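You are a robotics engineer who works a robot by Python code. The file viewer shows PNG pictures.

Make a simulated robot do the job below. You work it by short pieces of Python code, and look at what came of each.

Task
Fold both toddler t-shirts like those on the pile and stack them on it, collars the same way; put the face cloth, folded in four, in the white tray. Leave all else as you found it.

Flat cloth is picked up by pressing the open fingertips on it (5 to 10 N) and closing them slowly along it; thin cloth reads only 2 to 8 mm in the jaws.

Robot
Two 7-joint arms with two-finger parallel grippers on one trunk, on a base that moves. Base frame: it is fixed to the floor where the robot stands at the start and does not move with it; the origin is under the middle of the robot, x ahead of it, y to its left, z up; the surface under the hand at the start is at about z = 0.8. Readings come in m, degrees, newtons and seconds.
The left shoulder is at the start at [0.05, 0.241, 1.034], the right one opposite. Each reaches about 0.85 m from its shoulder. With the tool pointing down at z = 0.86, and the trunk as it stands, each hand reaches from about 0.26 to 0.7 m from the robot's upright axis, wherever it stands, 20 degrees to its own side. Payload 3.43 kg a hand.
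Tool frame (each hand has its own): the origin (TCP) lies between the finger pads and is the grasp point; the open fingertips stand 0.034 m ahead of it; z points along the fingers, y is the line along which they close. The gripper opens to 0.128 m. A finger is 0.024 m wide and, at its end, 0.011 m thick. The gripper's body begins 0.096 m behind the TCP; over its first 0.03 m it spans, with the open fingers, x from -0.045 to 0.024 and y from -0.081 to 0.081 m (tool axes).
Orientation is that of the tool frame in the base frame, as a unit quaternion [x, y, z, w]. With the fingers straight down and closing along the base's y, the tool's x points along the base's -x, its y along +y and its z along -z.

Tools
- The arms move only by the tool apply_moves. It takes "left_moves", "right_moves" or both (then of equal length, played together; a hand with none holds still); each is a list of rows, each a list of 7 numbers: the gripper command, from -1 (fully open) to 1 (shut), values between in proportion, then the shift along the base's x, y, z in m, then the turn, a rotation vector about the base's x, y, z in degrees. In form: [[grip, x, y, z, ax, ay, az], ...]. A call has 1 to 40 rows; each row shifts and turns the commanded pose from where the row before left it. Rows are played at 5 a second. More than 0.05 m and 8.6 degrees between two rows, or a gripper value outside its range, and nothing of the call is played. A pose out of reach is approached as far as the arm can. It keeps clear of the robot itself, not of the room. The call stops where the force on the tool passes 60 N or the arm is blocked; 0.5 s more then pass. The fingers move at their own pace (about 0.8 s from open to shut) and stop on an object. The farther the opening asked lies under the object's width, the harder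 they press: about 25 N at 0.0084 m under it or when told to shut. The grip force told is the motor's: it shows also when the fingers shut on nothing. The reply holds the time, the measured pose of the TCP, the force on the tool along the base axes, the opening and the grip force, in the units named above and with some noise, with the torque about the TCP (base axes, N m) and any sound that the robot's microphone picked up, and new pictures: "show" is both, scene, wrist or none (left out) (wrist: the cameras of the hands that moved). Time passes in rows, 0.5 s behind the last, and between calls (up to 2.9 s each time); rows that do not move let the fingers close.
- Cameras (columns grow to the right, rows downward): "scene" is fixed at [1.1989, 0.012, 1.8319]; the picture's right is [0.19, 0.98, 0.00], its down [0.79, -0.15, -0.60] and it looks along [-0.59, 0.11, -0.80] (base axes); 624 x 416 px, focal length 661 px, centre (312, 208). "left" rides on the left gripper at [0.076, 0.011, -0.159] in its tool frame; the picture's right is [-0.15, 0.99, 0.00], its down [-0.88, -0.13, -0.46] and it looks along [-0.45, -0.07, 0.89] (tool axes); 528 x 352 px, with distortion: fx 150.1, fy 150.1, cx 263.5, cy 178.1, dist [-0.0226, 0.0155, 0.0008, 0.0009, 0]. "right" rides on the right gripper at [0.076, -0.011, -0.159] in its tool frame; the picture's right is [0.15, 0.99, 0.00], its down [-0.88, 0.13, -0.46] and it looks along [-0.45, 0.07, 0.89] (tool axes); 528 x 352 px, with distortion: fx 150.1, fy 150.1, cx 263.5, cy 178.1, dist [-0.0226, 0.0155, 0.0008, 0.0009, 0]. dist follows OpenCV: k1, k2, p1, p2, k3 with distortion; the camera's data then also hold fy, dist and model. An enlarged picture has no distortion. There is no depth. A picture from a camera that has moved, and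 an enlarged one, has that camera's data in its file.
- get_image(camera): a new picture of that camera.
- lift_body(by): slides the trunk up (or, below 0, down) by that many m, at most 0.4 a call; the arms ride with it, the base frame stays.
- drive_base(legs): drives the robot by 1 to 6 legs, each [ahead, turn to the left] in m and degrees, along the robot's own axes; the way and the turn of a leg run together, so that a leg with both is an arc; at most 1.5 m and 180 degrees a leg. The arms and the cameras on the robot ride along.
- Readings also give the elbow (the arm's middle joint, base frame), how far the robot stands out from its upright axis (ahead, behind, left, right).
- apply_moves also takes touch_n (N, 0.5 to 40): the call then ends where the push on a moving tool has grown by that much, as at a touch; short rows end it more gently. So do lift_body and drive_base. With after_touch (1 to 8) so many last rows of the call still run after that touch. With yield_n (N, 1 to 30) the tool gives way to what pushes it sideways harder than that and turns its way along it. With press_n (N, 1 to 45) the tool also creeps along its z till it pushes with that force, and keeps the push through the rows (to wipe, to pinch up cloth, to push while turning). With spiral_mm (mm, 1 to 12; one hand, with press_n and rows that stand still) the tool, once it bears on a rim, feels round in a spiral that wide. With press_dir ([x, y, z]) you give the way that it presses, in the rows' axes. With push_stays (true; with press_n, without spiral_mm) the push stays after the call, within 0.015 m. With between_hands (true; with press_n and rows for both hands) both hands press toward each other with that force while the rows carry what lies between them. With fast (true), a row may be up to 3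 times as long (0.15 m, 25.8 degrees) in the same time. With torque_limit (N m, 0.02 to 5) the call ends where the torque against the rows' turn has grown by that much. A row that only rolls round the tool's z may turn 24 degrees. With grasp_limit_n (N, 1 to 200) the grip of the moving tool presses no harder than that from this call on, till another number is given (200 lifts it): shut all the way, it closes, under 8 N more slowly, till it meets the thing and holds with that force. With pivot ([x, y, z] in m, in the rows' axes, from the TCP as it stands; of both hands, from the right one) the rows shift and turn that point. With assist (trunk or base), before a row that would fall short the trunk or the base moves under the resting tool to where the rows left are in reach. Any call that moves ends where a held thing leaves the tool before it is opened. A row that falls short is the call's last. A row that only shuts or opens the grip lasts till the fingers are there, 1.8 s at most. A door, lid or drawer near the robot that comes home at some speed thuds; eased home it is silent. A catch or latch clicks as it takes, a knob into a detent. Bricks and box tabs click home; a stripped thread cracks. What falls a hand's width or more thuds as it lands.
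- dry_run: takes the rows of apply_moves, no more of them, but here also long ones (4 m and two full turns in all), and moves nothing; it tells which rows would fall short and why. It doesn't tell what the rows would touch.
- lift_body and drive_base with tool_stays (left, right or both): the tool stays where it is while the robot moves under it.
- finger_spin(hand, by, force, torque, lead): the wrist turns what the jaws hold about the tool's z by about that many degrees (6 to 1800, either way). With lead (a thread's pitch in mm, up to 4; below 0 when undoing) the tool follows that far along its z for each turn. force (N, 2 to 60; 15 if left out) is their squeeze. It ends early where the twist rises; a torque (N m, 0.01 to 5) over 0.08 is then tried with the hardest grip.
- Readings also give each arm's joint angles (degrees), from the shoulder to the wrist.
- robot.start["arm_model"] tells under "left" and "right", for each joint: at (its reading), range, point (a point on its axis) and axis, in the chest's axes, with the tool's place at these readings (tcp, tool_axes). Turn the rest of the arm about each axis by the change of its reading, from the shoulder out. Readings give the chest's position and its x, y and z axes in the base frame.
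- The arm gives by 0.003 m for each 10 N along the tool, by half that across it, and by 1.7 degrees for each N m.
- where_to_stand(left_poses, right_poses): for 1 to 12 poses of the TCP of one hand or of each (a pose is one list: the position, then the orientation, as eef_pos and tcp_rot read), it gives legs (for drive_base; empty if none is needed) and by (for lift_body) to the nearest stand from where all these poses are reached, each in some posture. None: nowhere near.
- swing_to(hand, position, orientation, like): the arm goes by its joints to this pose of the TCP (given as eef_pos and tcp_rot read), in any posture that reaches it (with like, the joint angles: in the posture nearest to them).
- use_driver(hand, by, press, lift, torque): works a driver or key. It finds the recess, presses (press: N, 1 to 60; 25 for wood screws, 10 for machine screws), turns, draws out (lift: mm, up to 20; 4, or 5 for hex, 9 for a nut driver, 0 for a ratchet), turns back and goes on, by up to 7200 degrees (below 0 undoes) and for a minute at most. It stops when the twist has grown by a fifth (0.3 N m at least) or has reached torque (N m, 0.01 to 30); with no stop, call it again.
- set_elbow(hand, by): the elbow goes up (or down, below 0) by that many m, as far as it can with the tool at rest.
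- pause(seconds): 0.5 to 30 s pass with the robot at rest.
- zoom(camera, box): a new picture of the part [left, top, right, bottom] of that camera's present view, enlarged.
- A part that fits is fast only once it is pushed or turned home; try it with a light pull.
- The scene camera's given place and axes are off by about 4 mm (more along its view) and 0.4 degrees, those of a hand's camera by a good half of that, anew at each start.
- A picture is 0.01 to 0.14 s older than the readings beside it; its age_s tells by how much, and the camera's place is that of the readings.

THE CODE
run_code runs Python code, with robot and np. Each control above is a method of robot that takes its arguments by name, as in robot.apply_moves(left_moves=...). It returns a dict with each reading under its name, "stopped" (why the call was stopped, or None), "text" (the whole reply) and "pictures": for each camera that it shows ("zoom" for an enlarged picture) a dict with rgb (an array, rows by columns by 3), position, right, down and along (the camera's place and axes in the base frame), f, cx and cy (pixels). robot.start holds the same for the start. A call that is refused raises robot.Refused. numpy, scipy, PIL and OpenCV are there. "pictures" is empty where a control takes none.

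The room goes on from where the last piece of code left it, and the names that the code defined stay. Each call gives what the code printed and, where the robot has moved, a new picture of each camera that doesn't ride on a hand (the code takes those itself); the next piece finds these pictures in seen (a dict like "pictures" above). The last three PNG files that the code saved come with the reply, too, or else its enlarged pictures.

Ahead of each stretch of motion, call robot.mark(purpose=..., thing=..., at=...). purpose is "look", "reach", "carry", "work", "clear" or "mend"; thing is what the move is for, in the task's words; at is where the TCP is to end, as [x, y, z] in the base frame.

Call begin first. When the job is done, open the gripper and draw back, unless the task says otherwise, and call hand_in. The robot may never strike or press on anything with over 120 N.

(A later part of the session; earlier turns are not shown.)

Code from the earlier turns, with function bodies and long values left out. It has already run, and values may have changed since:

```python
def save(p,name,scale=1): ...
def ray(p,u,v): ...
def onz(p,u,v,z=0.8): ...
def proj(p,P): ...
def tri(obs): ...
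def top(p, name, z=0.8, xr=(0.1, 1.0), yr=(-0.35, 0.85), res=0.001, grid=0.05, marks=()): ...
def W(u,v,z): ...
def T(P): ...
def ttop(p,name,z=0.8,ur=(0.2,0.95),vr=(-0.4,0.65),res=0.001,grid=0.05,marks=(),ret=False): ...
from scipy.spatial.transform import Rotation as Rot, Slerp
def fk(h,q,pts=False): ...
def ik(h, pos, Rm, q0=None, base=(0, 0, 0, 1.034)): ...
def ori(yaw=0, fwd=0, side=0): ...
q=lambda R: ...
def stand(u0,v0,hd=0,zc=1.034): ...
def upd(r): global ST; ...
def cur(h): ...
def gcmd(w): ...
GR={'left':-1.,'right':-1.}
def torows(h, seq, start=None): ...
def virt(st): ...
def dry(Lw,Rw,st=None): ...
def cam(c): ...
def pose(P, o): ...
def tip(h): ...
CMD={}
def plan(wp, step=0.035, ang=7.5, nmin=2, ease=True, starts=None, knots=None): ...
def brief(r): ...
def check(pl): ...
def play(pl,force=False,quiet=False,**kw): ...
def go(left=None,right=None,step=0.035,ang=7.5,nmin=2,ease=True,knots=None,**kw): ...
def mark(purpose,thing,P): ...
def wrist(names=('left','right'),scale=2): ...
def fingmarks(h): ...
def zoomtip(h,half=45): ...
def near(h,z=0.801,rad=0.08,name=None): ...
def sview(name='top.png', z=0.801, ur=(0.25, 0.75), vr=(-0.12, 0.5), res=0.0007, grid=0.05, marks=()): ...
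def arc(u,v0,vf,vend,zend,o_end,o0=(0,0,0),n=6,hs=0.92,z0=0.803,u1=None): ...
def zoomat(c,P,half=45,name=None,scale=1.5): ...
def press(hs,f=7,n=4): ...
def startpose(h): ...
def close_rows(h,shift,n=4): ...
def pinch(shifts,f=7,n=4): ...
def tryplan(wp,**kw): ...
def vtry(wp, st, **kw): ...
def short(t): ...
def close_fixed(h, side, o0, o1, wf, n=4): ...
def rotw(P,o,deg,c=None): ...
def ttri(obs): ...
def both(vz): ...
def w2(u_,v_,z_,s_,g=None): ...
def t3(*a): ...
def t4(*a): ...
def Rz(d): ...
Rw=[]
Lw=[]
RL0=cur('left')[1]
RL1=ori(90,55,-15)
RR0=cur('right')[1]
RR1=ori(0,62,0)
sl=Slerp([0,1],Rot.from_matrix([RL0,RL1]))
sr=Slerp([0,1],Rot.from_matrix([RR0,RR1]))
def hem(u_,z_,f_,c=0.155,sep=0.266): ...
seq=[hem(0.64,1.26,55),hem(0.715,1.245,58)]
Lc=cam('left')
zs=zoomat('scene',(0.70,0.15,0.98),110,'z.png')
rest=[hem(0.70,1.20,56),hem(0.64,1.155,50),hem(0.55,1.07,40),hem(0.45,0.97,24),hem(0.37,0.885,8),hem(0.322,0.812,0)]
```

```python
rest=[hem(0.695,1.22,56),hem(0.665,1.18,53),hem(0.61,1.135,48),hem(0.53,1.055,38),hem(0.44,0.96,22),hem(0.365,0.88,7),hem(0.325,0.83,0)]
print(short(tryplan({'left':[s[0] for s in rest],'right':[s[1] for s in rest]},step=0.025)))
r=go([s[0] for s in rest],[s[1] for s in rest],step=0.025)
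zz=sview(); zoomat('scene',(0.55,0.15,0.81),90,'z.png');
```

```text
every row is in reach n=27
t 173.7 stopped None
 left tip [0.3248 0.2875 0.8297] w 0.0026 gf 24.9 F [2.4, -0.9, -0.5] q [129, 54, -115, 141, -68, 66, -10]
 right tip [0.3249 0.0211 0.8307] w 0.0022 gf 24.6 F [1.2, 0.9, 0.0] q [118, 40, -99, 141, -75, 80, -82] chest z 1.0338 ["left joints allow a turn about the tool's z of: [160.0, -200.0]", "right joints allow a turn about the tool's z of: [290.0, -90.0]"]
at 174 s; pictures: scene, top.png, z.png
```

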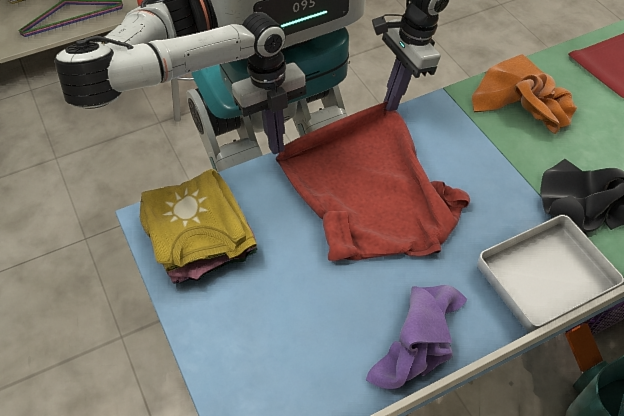

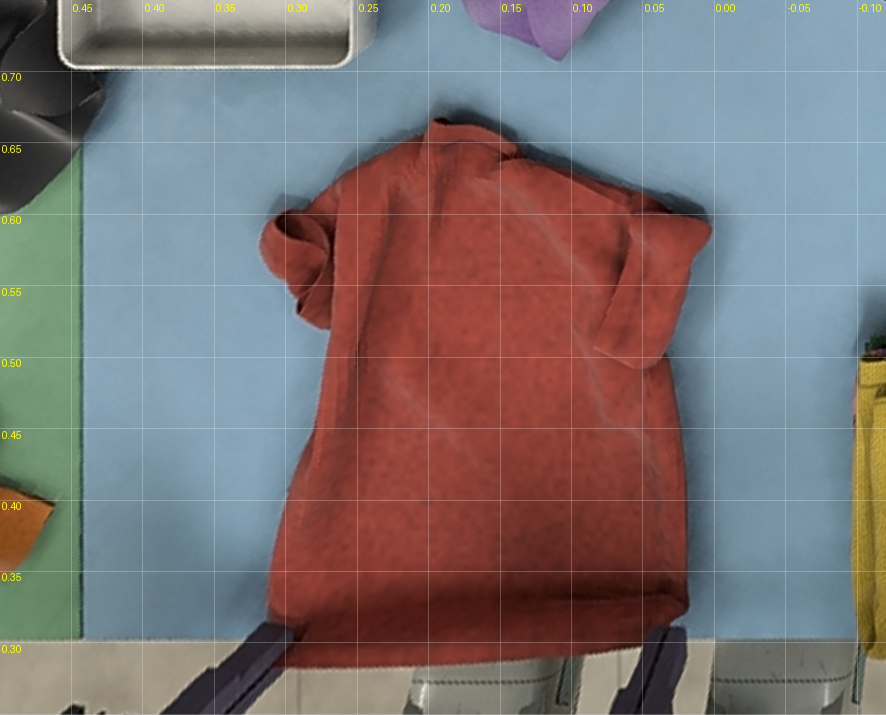

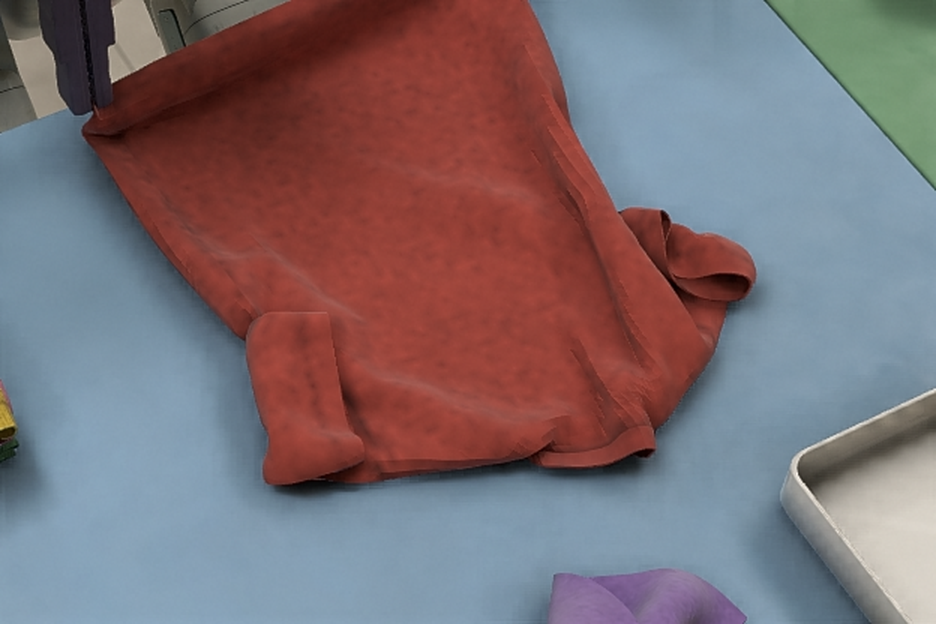

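```python
r=go([((0.312,0.290,0.808),(90,2,-10),None)],[((0.312,0.020,0.809),(0,-2,0),None)],step=0.012,quiet=True)
mark('clear','red t-shirt, hem',(0.34,0.02,0.88))
r=go([((0.297,0.290,0.812),(90,2,-10),0.035)],[((0.312,0.016,0.812),(0,-2,0),0.035)],nmin=2,quiet=True)
r=go([((0.303,0.295,0.86),(85,2,-8),None),((0.40,0.32,0.92),(45,0,0),None)],[((0.315,0.016,0.86),(0,0,0),None),((0.42,0.0,0.92),(0,0,0),None)])
zz=sview(); zl=zoomat('left',(0.55,0.28,0.81),50,'left.png',2); zr=zoomat('right',(0.55,0.06,0.81),50,'right.png',2)
```

```text
Traceback (most recent call last):
  File "code81", line 2, in <module>
    r=go([((0.312,0.290,0.808),(90,2,-10),None)],[((0.312,0.020,0.809),(0,-2,0),None)],step=0.012,quiet=True)
  File "code12", line 70, in go
    return play(plan(wp,step,ang,nmin,ease,knots=knots),**kw)
  File "code12", line 61, in play
    if 'every row is in reach' not in t_: raise RuntimeError(t_)
                                          ^^^^^^^^^^^^^^^^^^^^^^
RuntimeError: left hand would fall short: row 3 (row 3: joint 4 at its end (1 is at the shoulder); short by 0.008 m and 1.0 degrees; the last pose is in reach with the trunk moved by -0.05 m; with assist the robot looks for a place from which the rows are in reach)
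at 174 s; pictures: scene
```

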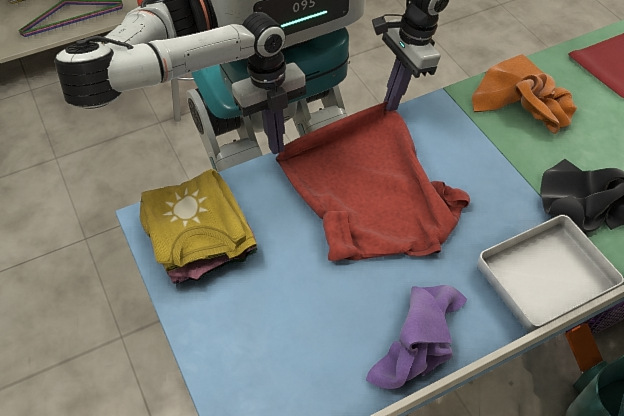

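```python
r=go([((0.313,0.290,0.808),(90,-4,-3),None)],[((0.313,0.020,0.809),(0,-4,0),None)],step=0.012,quiet=True)
mark('clear','red t-shirt, hem',(0.34,0.02,0.88))
r=go([((0.298,0.290,0.813),(90,-7,-2),0.035)],[((0.313,0.016,0.812),(0,-4,0),0.035)],nmin=2,quiet=True)
r=go([((0.303,0.295,0.86),(85,-6,-2),None),((0.42,0.32,0.92),(45,0,0),None)],[((0.315,0.016,0.86),(0,-3,0),None),((0.44,0.0,0.92),(0,0,0),None)])
zz=sview(); zl=zoomat('left',(0.55,0.28,0.81),50,'left.png',2); zr=zoomat('right',(0.55,0.06,0.81),50,'right.png',2)
```

```text
t 178.1 stopped None
 left tip [0.4203 0.3207 0.9193] w 0.0346 gf 0.1 F [0.7, -1.4, -0.7] q [128, 43, -104, 114, -60, 91, -68]
 right tip [ 4.407e-01 -8.000e-04  9.197e-01] w 0.0352 gf 0.2 F [1.2, 3.3, 1.9] q [119, 40, -95, 109, -65, 95, -111] chest z 1.0329 ["left joints allow a turn about the tool's z of: [110.0, -260.0]", "right joints allow a turn about the tool's z of: [310.0, -60.0]"]
at 178 s; pictures: scene, top.png, left.png, right.png
```

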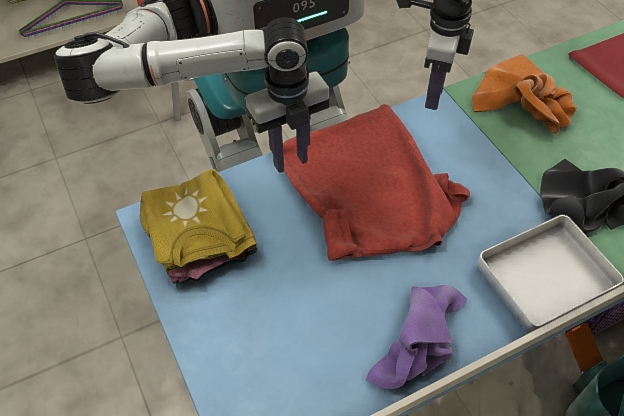

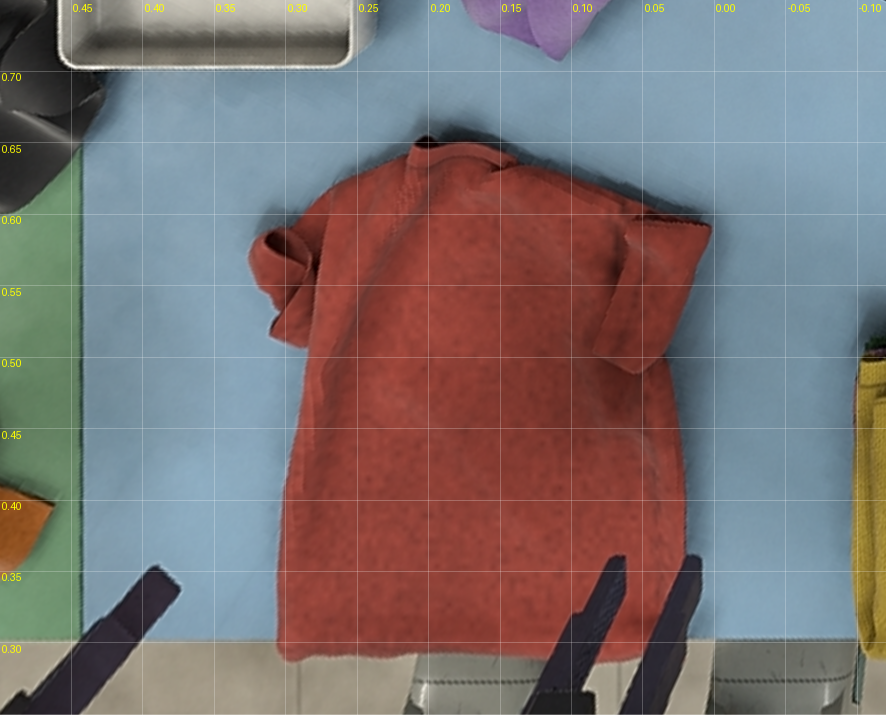

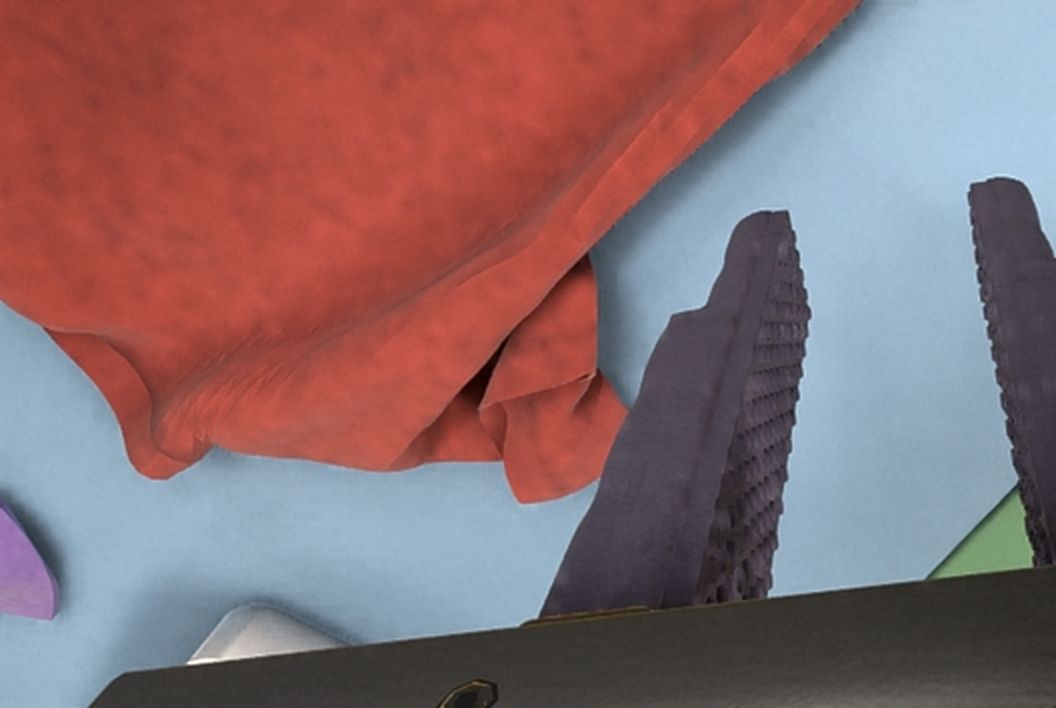

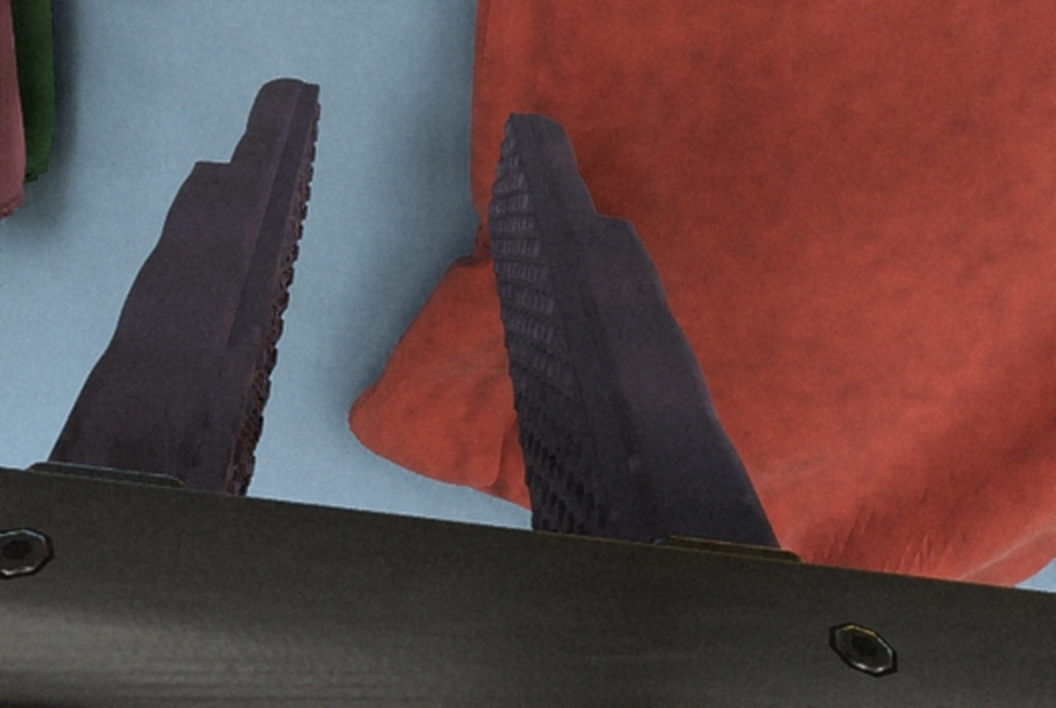

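```python
mark('reach','red t-shirt, sleeve cuffs',(0.572,0.052,0.806))
r=go([((0.585,0.30,0.875),(10,0,0),0.04)],[((0.572,0.052,0.85),(-15,0,0),0.036)])
zl=zoomat('left',(0.57,0.30,0.82),45,'left.png',2); zr=zoomat('right',(0.57,0.06,0.81),45,'right.png',2); zs=zoomat('scene',(0.58,0.17,0.81),75,'z.png',2)
```

```text
t 179.8 stopped None
 left tip [0.5844 0.3001 0.8739] w 0.0387 gf 0.1 F [0.4, -0.6, 0.8] q [111, 25, -104, 75, -71, 91, -123]
 right tip [0.5723 0.0511 0.8498] w 0.0352 gf 0.1 F [0.1, 1.2, 0.5] q [107, 21, -101, 77, -74, 89, -111] chest z 1.0342 ["left joints allow a turn about the tool's z of: [50.0, -310.0]", "right joints allow a turn about the tool's z of: [300.0, -60.0]"]
at 180 s; pictures: scene, left.png, right.png, z.png
```

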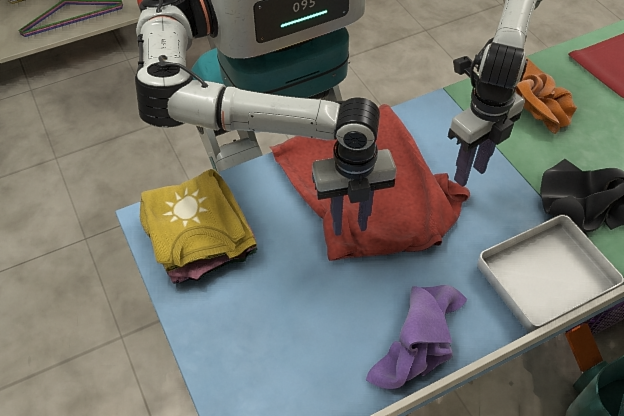

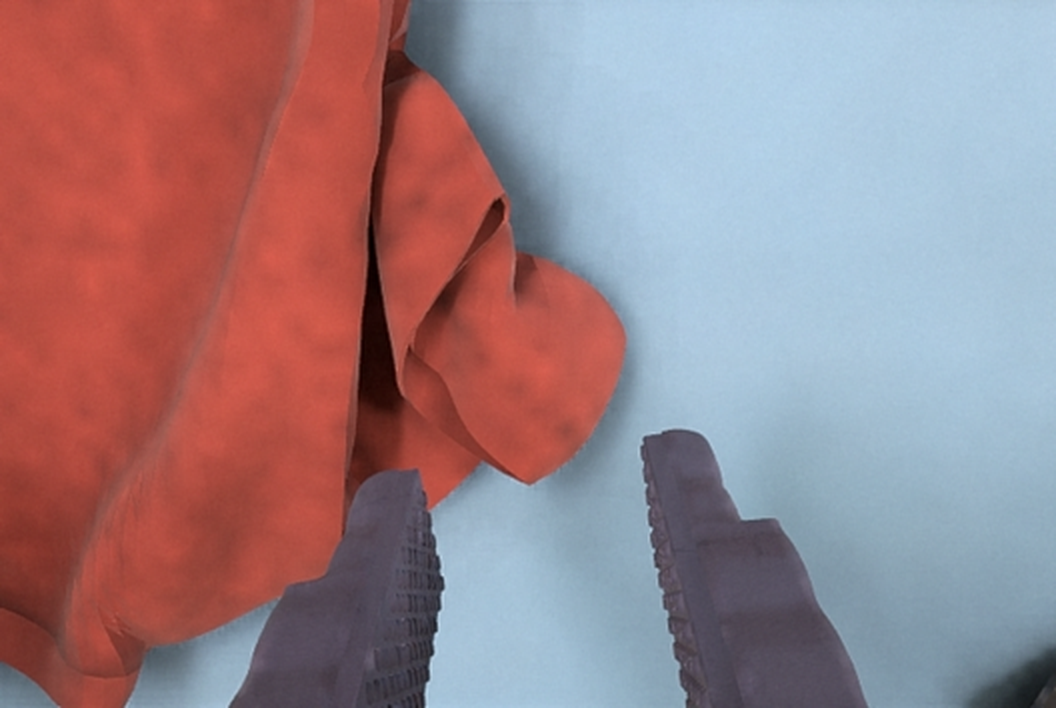

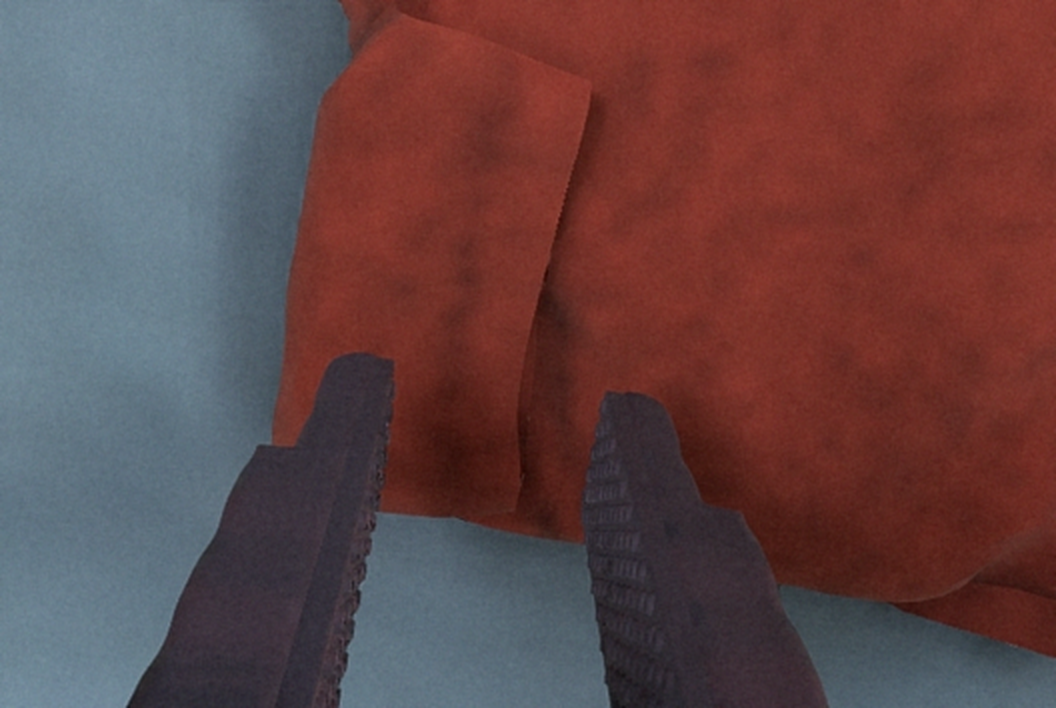

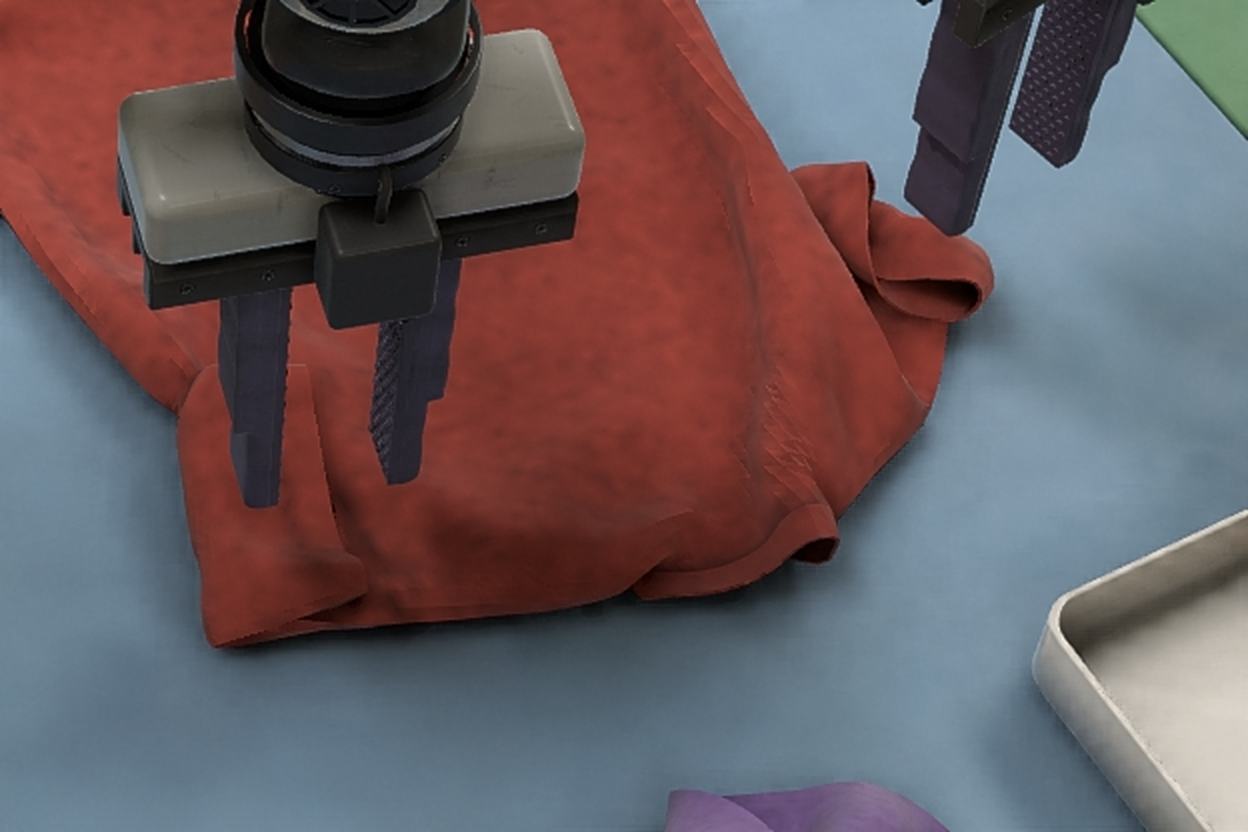

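```python
print('L cuff low corner',t4((zs,868,166,2),(zl,502,194,2)))
print('L cuff kink',t4((zs,876,277,2),(zl,411,348,2)))
print('L far tip',t4((zs,965,316,2),(zl,529,484,2)),t4((zs,980,290,2),(zl,529,484,2)))
print('R cuff low corner',t4((zs,306,366,2),(zr,591,82,2)))
print('R cuff tip',t4((zs,366,592,2),(zr,514,511,2)),t4((zs,362,565,2),(zr,522,480,2)))
ttop(zl,'a.png',z=0.815,ur=(0.48,0.66),vr=(0.2,0.4),res=0.00025,grid=0.02,marks=fingmarks('left'))
ttop(zr,'b.png',z=0.812,ur=(0.48,0.66),vr=(-0.04,0.16),res=0.00025,grid=0.02,marks=fingmarks('right'))
```

```text
L cuff low corner (array([0.5358, 0.2941, 0.8293]), [(-0.5, -0.1), (0.7, 0.8)])
L cuff kink (array([0.5701, 0.2757, 0.8155]), [(-2.2, -0.2), (2.7, 2.4)])
L far tip (array([0.599 , 0.2988, 0.8129]), [(3.7, -0.2), (-4.4, -3.2)]) (array([0.5967, 0.3009, 0.8237]), [(-0.3, 0.0), (0.4, 0.4)])
R cuff low corner (array([0.5175, 0.0768, 0.8207]), [(-1.5, 0.2), (2.8, 1.0)])
R cuff tip (array([0.6032, 0.0535, 0.8128]), [(-0.8, 0.1), (1.1, 0.3)]) (array([0.5949, 0.0562, 0.8157]), [(-1.1, 0.2), (1.6, 0.5)])
at 180 s; pictures: a.png, b.png
```

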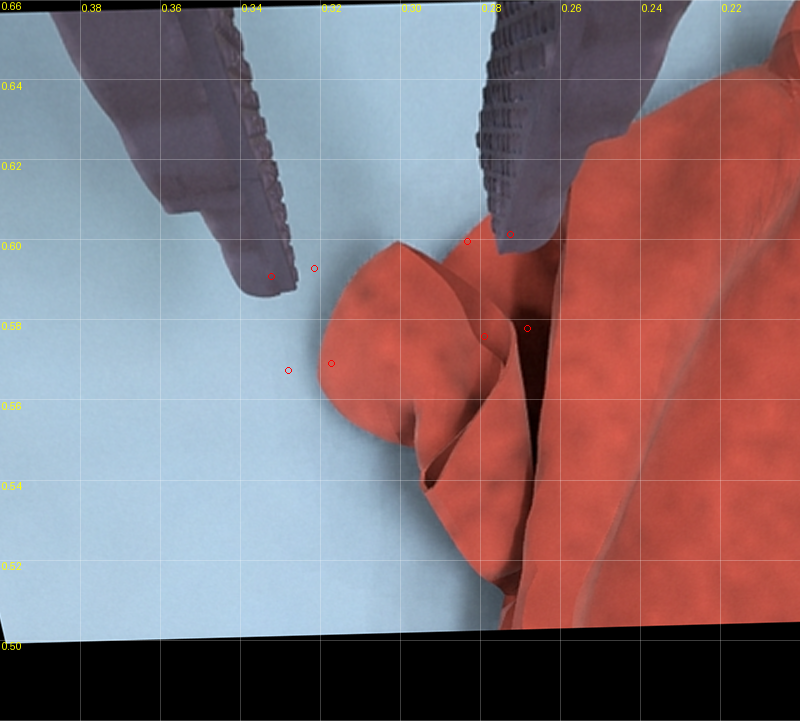

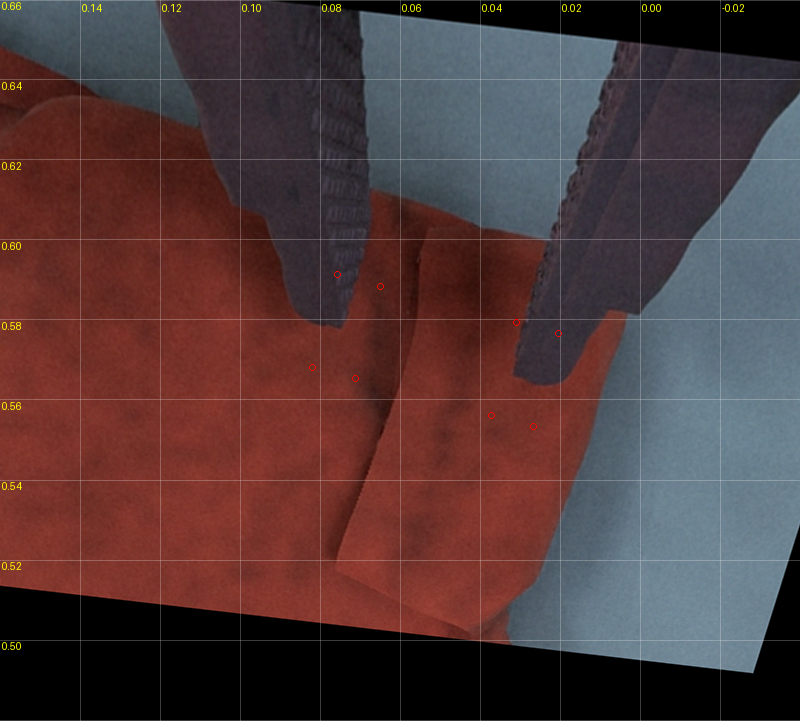

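```python
r=go([((0.586,0.303,0.835),(20,0,0),0.046),((0.586,0.303,0.8055),(20,0,0),None)],[((0.587,0.047,0.83),(-10,0,4),0.034),((0.587,0.046,0.808),(-10,0,4),None)],step=0.015)
save(zoomtip('left',35),'left.png',1.5);save(zoomtip('right',35),'right.png',1.5)
```

```text
t 181.9 stopped None
 left tip [0.5856 0.3035 0.8053] w 0.0454 gf 0.2 F [1.2, -0.1, -0.1] q [106, 26, -108, 78, -74, 83, -112]
 right tip [0.588  0.0454 0.8089] w 0.0339 gf 0.0 F [-0.7, -0.3, -0.2] q [103, 23, -102, 76, -75, 83, -119] chest z 1.0339 ["left joints allow a turn about the tool's z of: [60.0, -290.0]", "right joints allow a turn about the tool's z of: [310.0, -50.0]"]
at 182 s; pictures: scene, left.png, right.png
```

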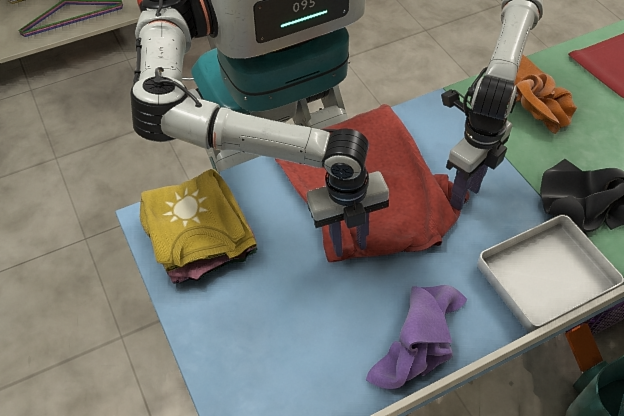

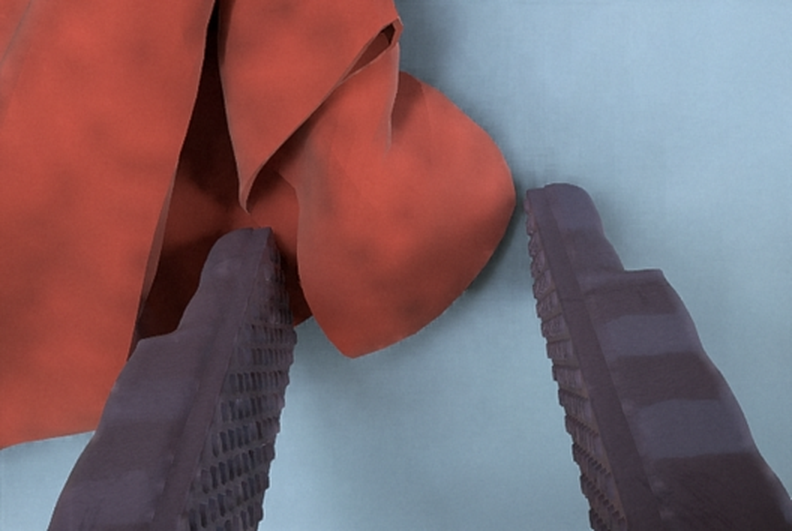

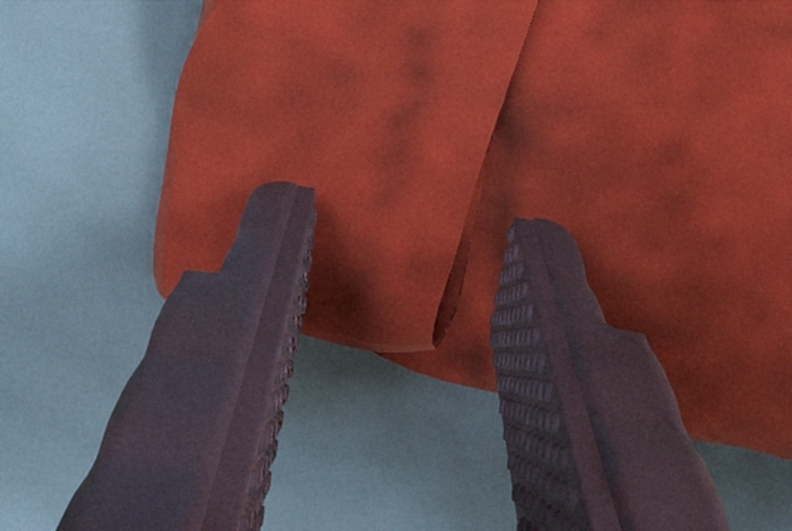

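```python
rl=close_rows('left',(0,0.001,0),3); rr=close_rows('right',(-0.002,-0.015,0),3)
rl=[[GR['left'],*map(float,W(0,0,-0.0005)),0,0,0]]+rl; rr=[[GR['right'],*map(float,W(0,0,-0.0025)),0,0,0]]+rr
r=upd(robot.apply_moves(left_moves=rl,right_moves=rr)); GR['left']=GR['right']=1.; CMD.clear(); brief(r)
mark('work','draw out the red t-shirt sleeves',(0.59,-0.01,0.85))
r=go([((0.588,0.308,0.82),(20,0,0),None),((0.59,0.325,0.845),(15,0,0),None)],[((0.586,0.025,0.822),(-10,0,4),None),((0.59,-0.005,0.845),(-10,0,8),None)],step=0.015)
save(zoomtip('left',50),'left.png',1.5);save(zoomtip('right',50),'right.png',1.5); zs=zoomat('scene',(0.58,0.17,0.81),80,'z.png',1.5)
```

```text
t 183.4 stopped None
 left tip [0.5858 0.304  0.805 ] w 0.0070 gf 2.3 F [0.6, -1.4, 0.0] q [106, 26, -108, 78, -74, 83, -112]
 right tip [0.5854 0.0306 0.8064] w 0.0051 gf 2.8 F [-1.0, 4.0, 1.7] q [103, 26, -102, 78, -75, 82, -119] chest z 1.0339 ["left joints allow a turn about the tool's z of: [60.0, -290.0]", "right joints allow a turn about the tool's z of: [310.0, -50.0]"]
t 184.9 stopped None
 left tip [0.59   0.3256 0.8451] w 0.0067 gf 2.1 F [1.9, -1.2, -0.3] q [109, 29, -106, 76, -72, 88, -120]
 right tip [ 0.5903 -0.0045  0.8446] w 0.0026 gf 24.9 F [0.1, 4.1, 1.2] q [105, 32, -99, 77, -72, 86, -126] chest z 1.0339 ["left joints allow a turn about the tool's z of: [50.0, -300.0]", "right joints allow a turn about the tool's z of: [310.0, -40.0]"]
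at 185 s; pictures: scene, left.png, right.png, z.png
```

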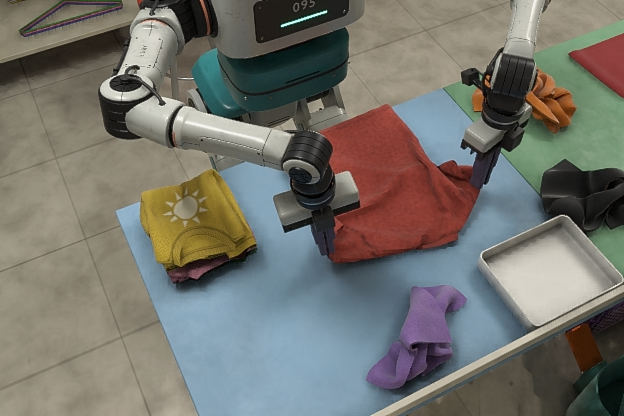

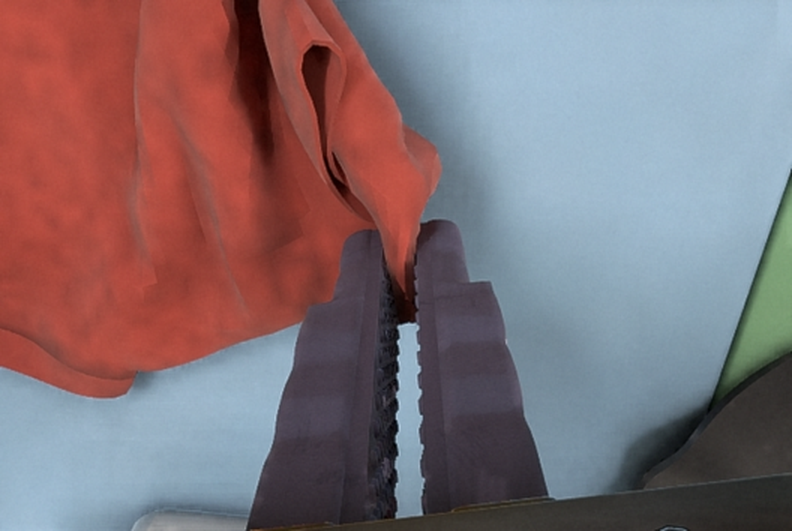

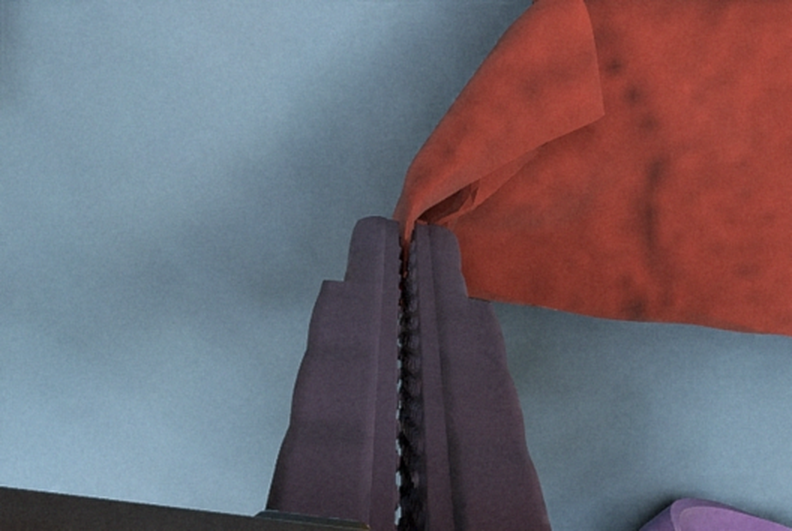

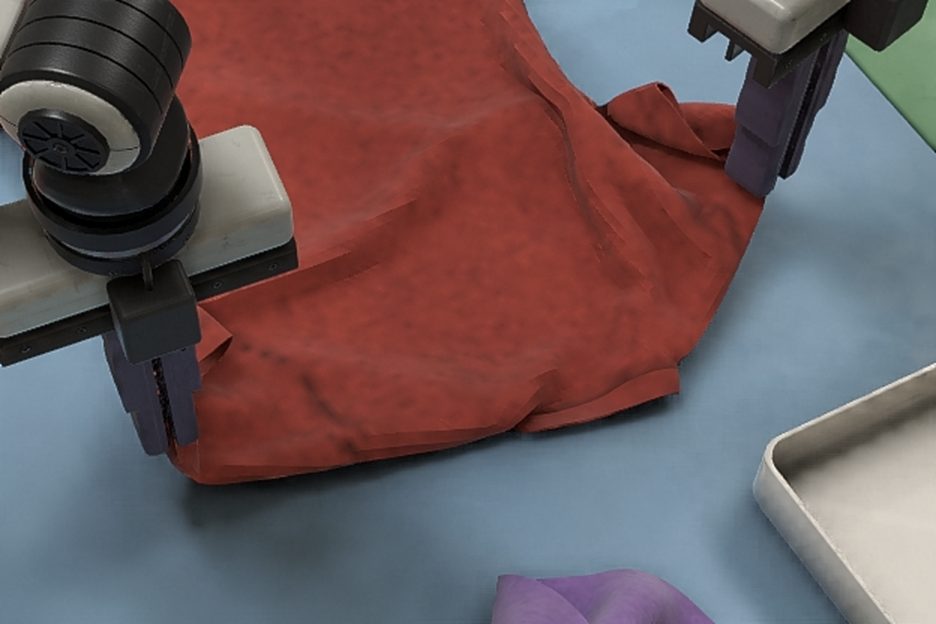

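```python
r=go([((0.60,0.345,0.875),(18,3,-8),None),((0.615,0.36,0.90),(22,5,-15),None)],[((0.60,-0.02,0.875),(-15,3,12),None),((0.615,-0.03,0.90),(-22,5,15),None)],step=0.012)
save(cam('left'),'left.png',2);save(cam('right'),'right.png',2); zs=zoomat('scene',(0.58,0.17,0.85),95,'z.png',1.5)
```

```text
t 186.9 stopped None
 left tip [0.615  0.3596 0.8996] w 0.0067 gf 3.6 F [1.3, -2.3, -0.7] q [110, 40, -99, 74, -67, 85, -124]
 right tip [ 0.6142 -0.0297  0.8999] w 0.0026 gf 25.3 F [-0.9, 2.2, 0.5] q [108, 38, -96, 74, -69, 86, -120] chest z 1.0339 ["left joints allow a turn about the tool's z of: [50.0, -310.0]", "right joints allow a turn about the tool's z of: [310.0, -50.0]"]
at 187 s; pictures: scene, left.png, right.png, z.png
```

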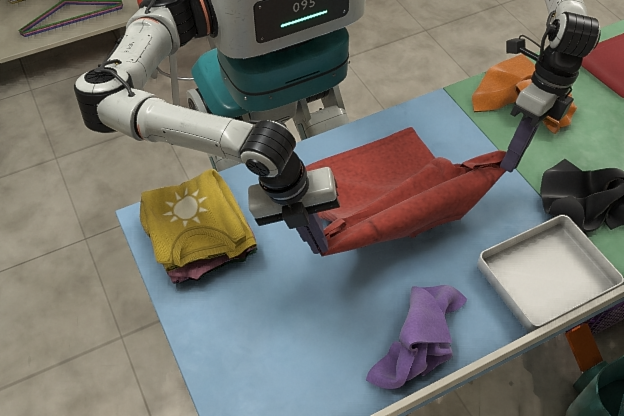

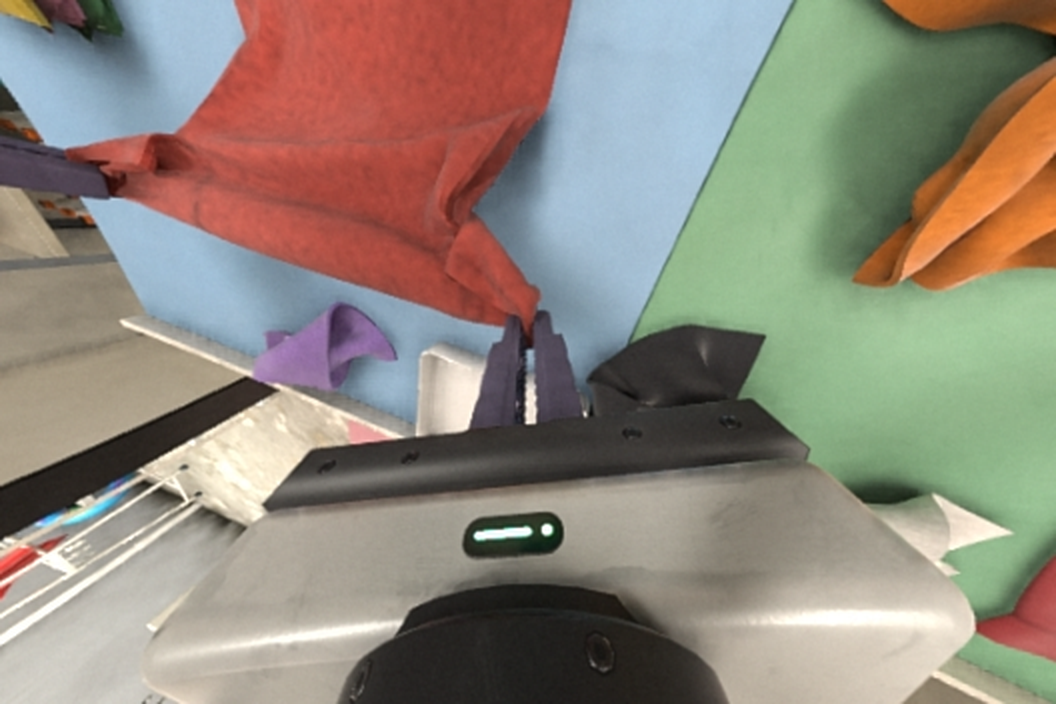

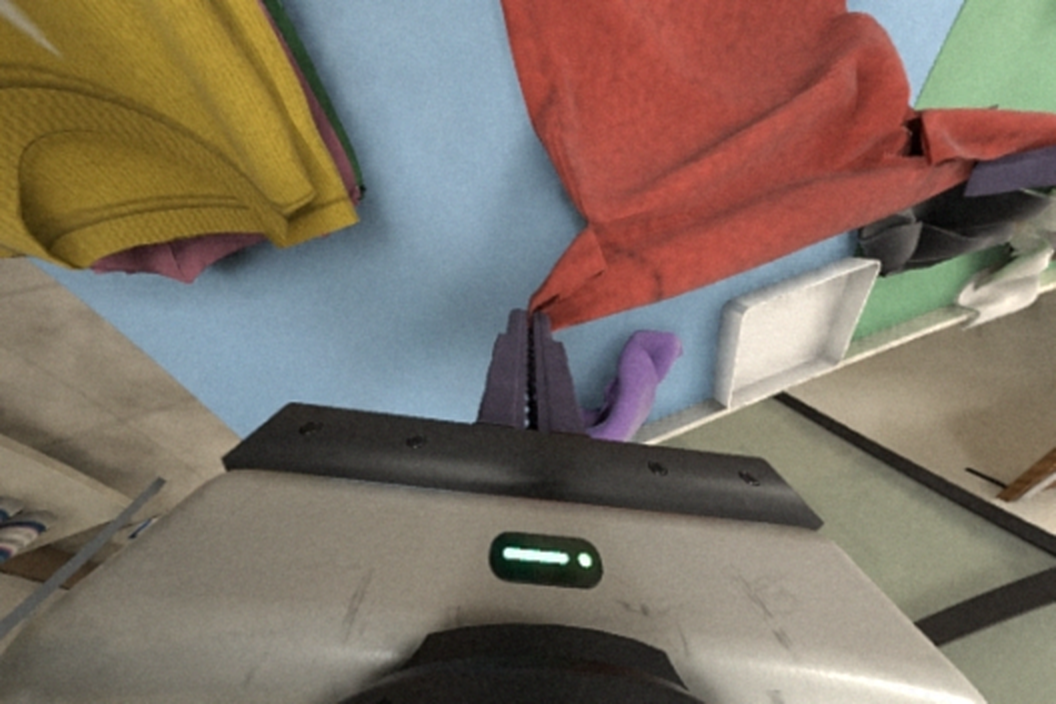

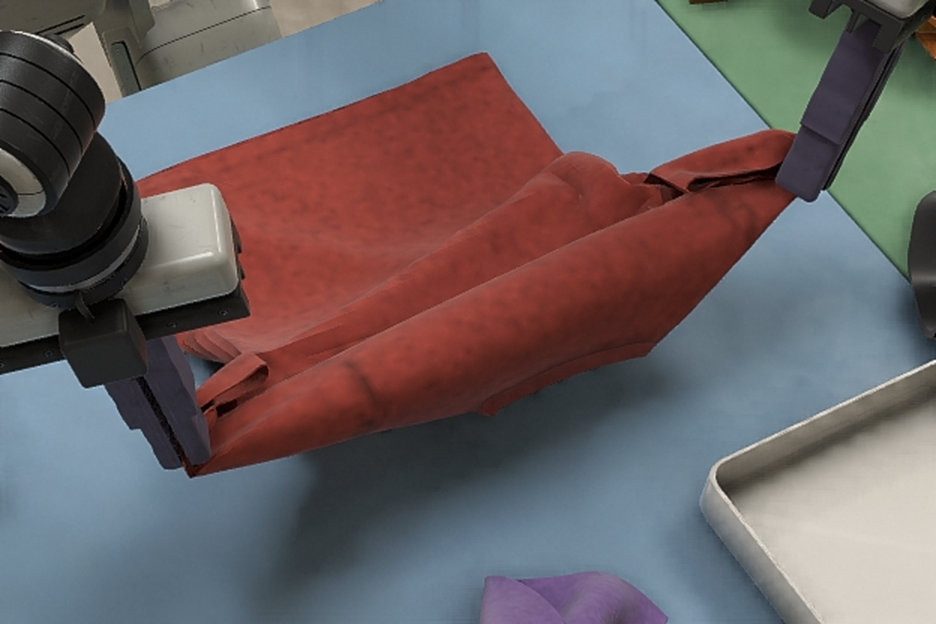

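```python
for n_,uv in [('collar R',(492,414)),('collar L',(648,355)),('top edge mid',(520,285))]:
    print(n_,[np.round(T(onz(zs,uv[0]/1.5,uv[1]/1.5,z_)),3).tolist() for z_ in (0.80,0.815,0.83,0.85,0.88,0.9)])
print('hem L',T(onz(zs,487/1.5,53/1.5,0.802)),'hem mid',T(onz(zs,200/1.5,160/1.5,0.802)))
Lc=cam('left');Rc=cam('right')
for uv in [(300,250),(400,287)]: print([np.round(T(onz(Lc,uv[0]/2,uv[1]/2,z_)),3).tolist() for z_ in (0.82,0.85,0.88)])
```

```text
collar R [[0.618, 0.169, 0.8], [0.626, 0.162, 0.815], [0.634, 0.155, 0.83], [0.644, 0.145, 0.85], [0.66, 0.131, 0.88], [0.67, 0.122, 0.9]]
collar L [[0.624, 0.273, 0.8], [0.632, 0.264, 0.815], [0.639, 0.256, 0.83], [0.65, 0.244, 0.85], [0.665, 0.227, 0.88], [0.676, 0.215, 0.9]]
top edge mid [[0.546, 0.234, 0.8], [0.555, 0.226, 0.815], [0.564, 0.218, 0.83], [0.576, 0.207, 0.85], [0.594, 0.191, 0.88], [0.605, 0.18, 0.9]]
hem L [0.37669233 0.31681679 0.802     ] hem mid [0.37354519 0.10785953 0.802     ]
[[0.655, 0.078, 0.82], [0.64, 0.114, 0.85], [0.625, 0.15, 0.88]]
[[0.657, 0.204, 0.82], [0.642, 0.225, 0.85], [0.627, 0.247, 0.88]]
at 187 s; pictures: none, as the robot has not moved
```

```python
def slv(u_,z_,c=0.15,sep=0.41,t_=15): return ((u_,c+sep/2,z_),(22,5,-t_),None),((u_,c-sep/2,z_),(-22,5,t_),None)
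seq=[slv(0.645,0.90,0.152,0.405),slv(0.648,0.882),slv(0.63,0.868),slv(0.608,0.852)]
r=go([s[0] for s in seq],[s[1] for s in seq],step=0.012)
save(cam('left'),'left.png',2); zs=zoomat('scene',(0.58,0.17,0.85),95,'z.png',1.5)
```

```text
t 189.7 stopped None
 left tip [0.6079 0.3549 0.8512] w 0.0035 gf 24.5 F [2.9, -1.6, 1.4] q [107, 42, -102, 79, -68, 79, -122]
 right tip [ 0.6076 -0.0547  0.8509] w 0.0026 gf 24.6 F [0.0, 1.9, 1.7] q [104, 43, -99, 79, -71, 80, -122] chest z 1.0328 ["left joints allow a turn about the tool's z of: [50.0, -310.0]", "right joints allow a turn about the tool's z of: [310.0, -50.0]"]
at 190 s; pictures: scene, left.png, z.png
```

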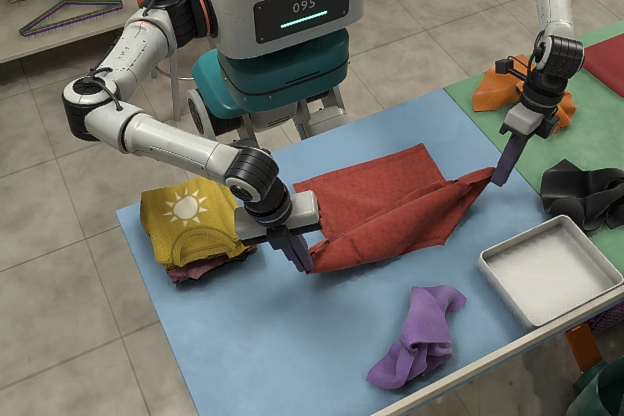

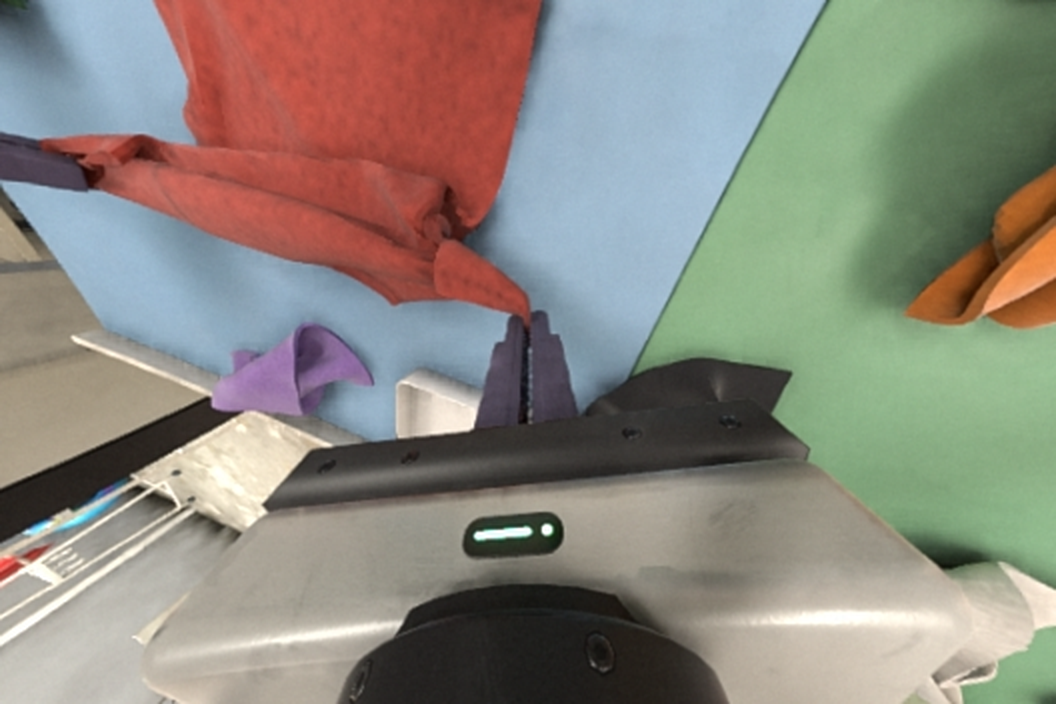

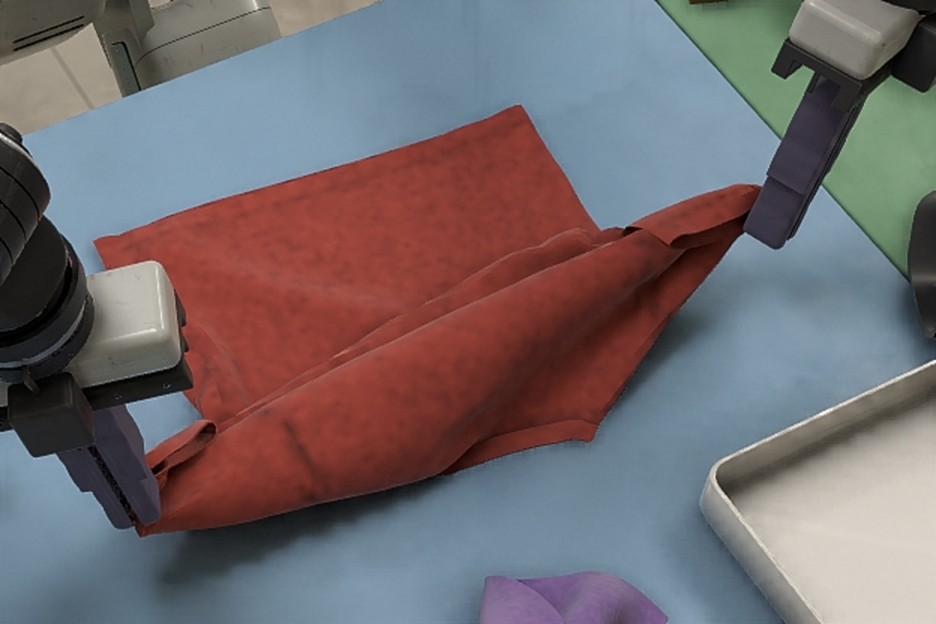

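```python
r=go([((0.585,0.355,0.847),(22,15,-15),None),((0.565,0.355,0.842),(22,20,-15),None)],[((0.58,-0.053,0.856),(-15,25,15),None),((0.555,-0.052,0.856),(-10,42,15),None)],step=0.012,ang=6)
save(cam('left'),'left.png',2); save(cam('right'),'right.png',2); zs=zoomat('scene',(0.58,0.12,0.85),80,'z.png',1.5)
```

```text
t 192.3 stopped None
 left tip [0.5653 0.3549 0.8411] w 0.0035 gf 24.7 F [1.3, -0.9, 0.7] q [110, 57, -104, 110, -86, 65, -103]
 right tip [ 0.5548 -0.052   0.8559] w 0.0026 gf 24.4 F [0.5, 0.5, -0.6] q [105, 67, -102, 133, -122, 61, -88] chest z 1.0328 ["left joints allow a turn about the tool's z of: [70.0, -270.0]", "right joints allow a turn about the tool's z of: [270.0, -90.0]"]
at 192 s; pictures: scene, left.png, right.png, z.png
```

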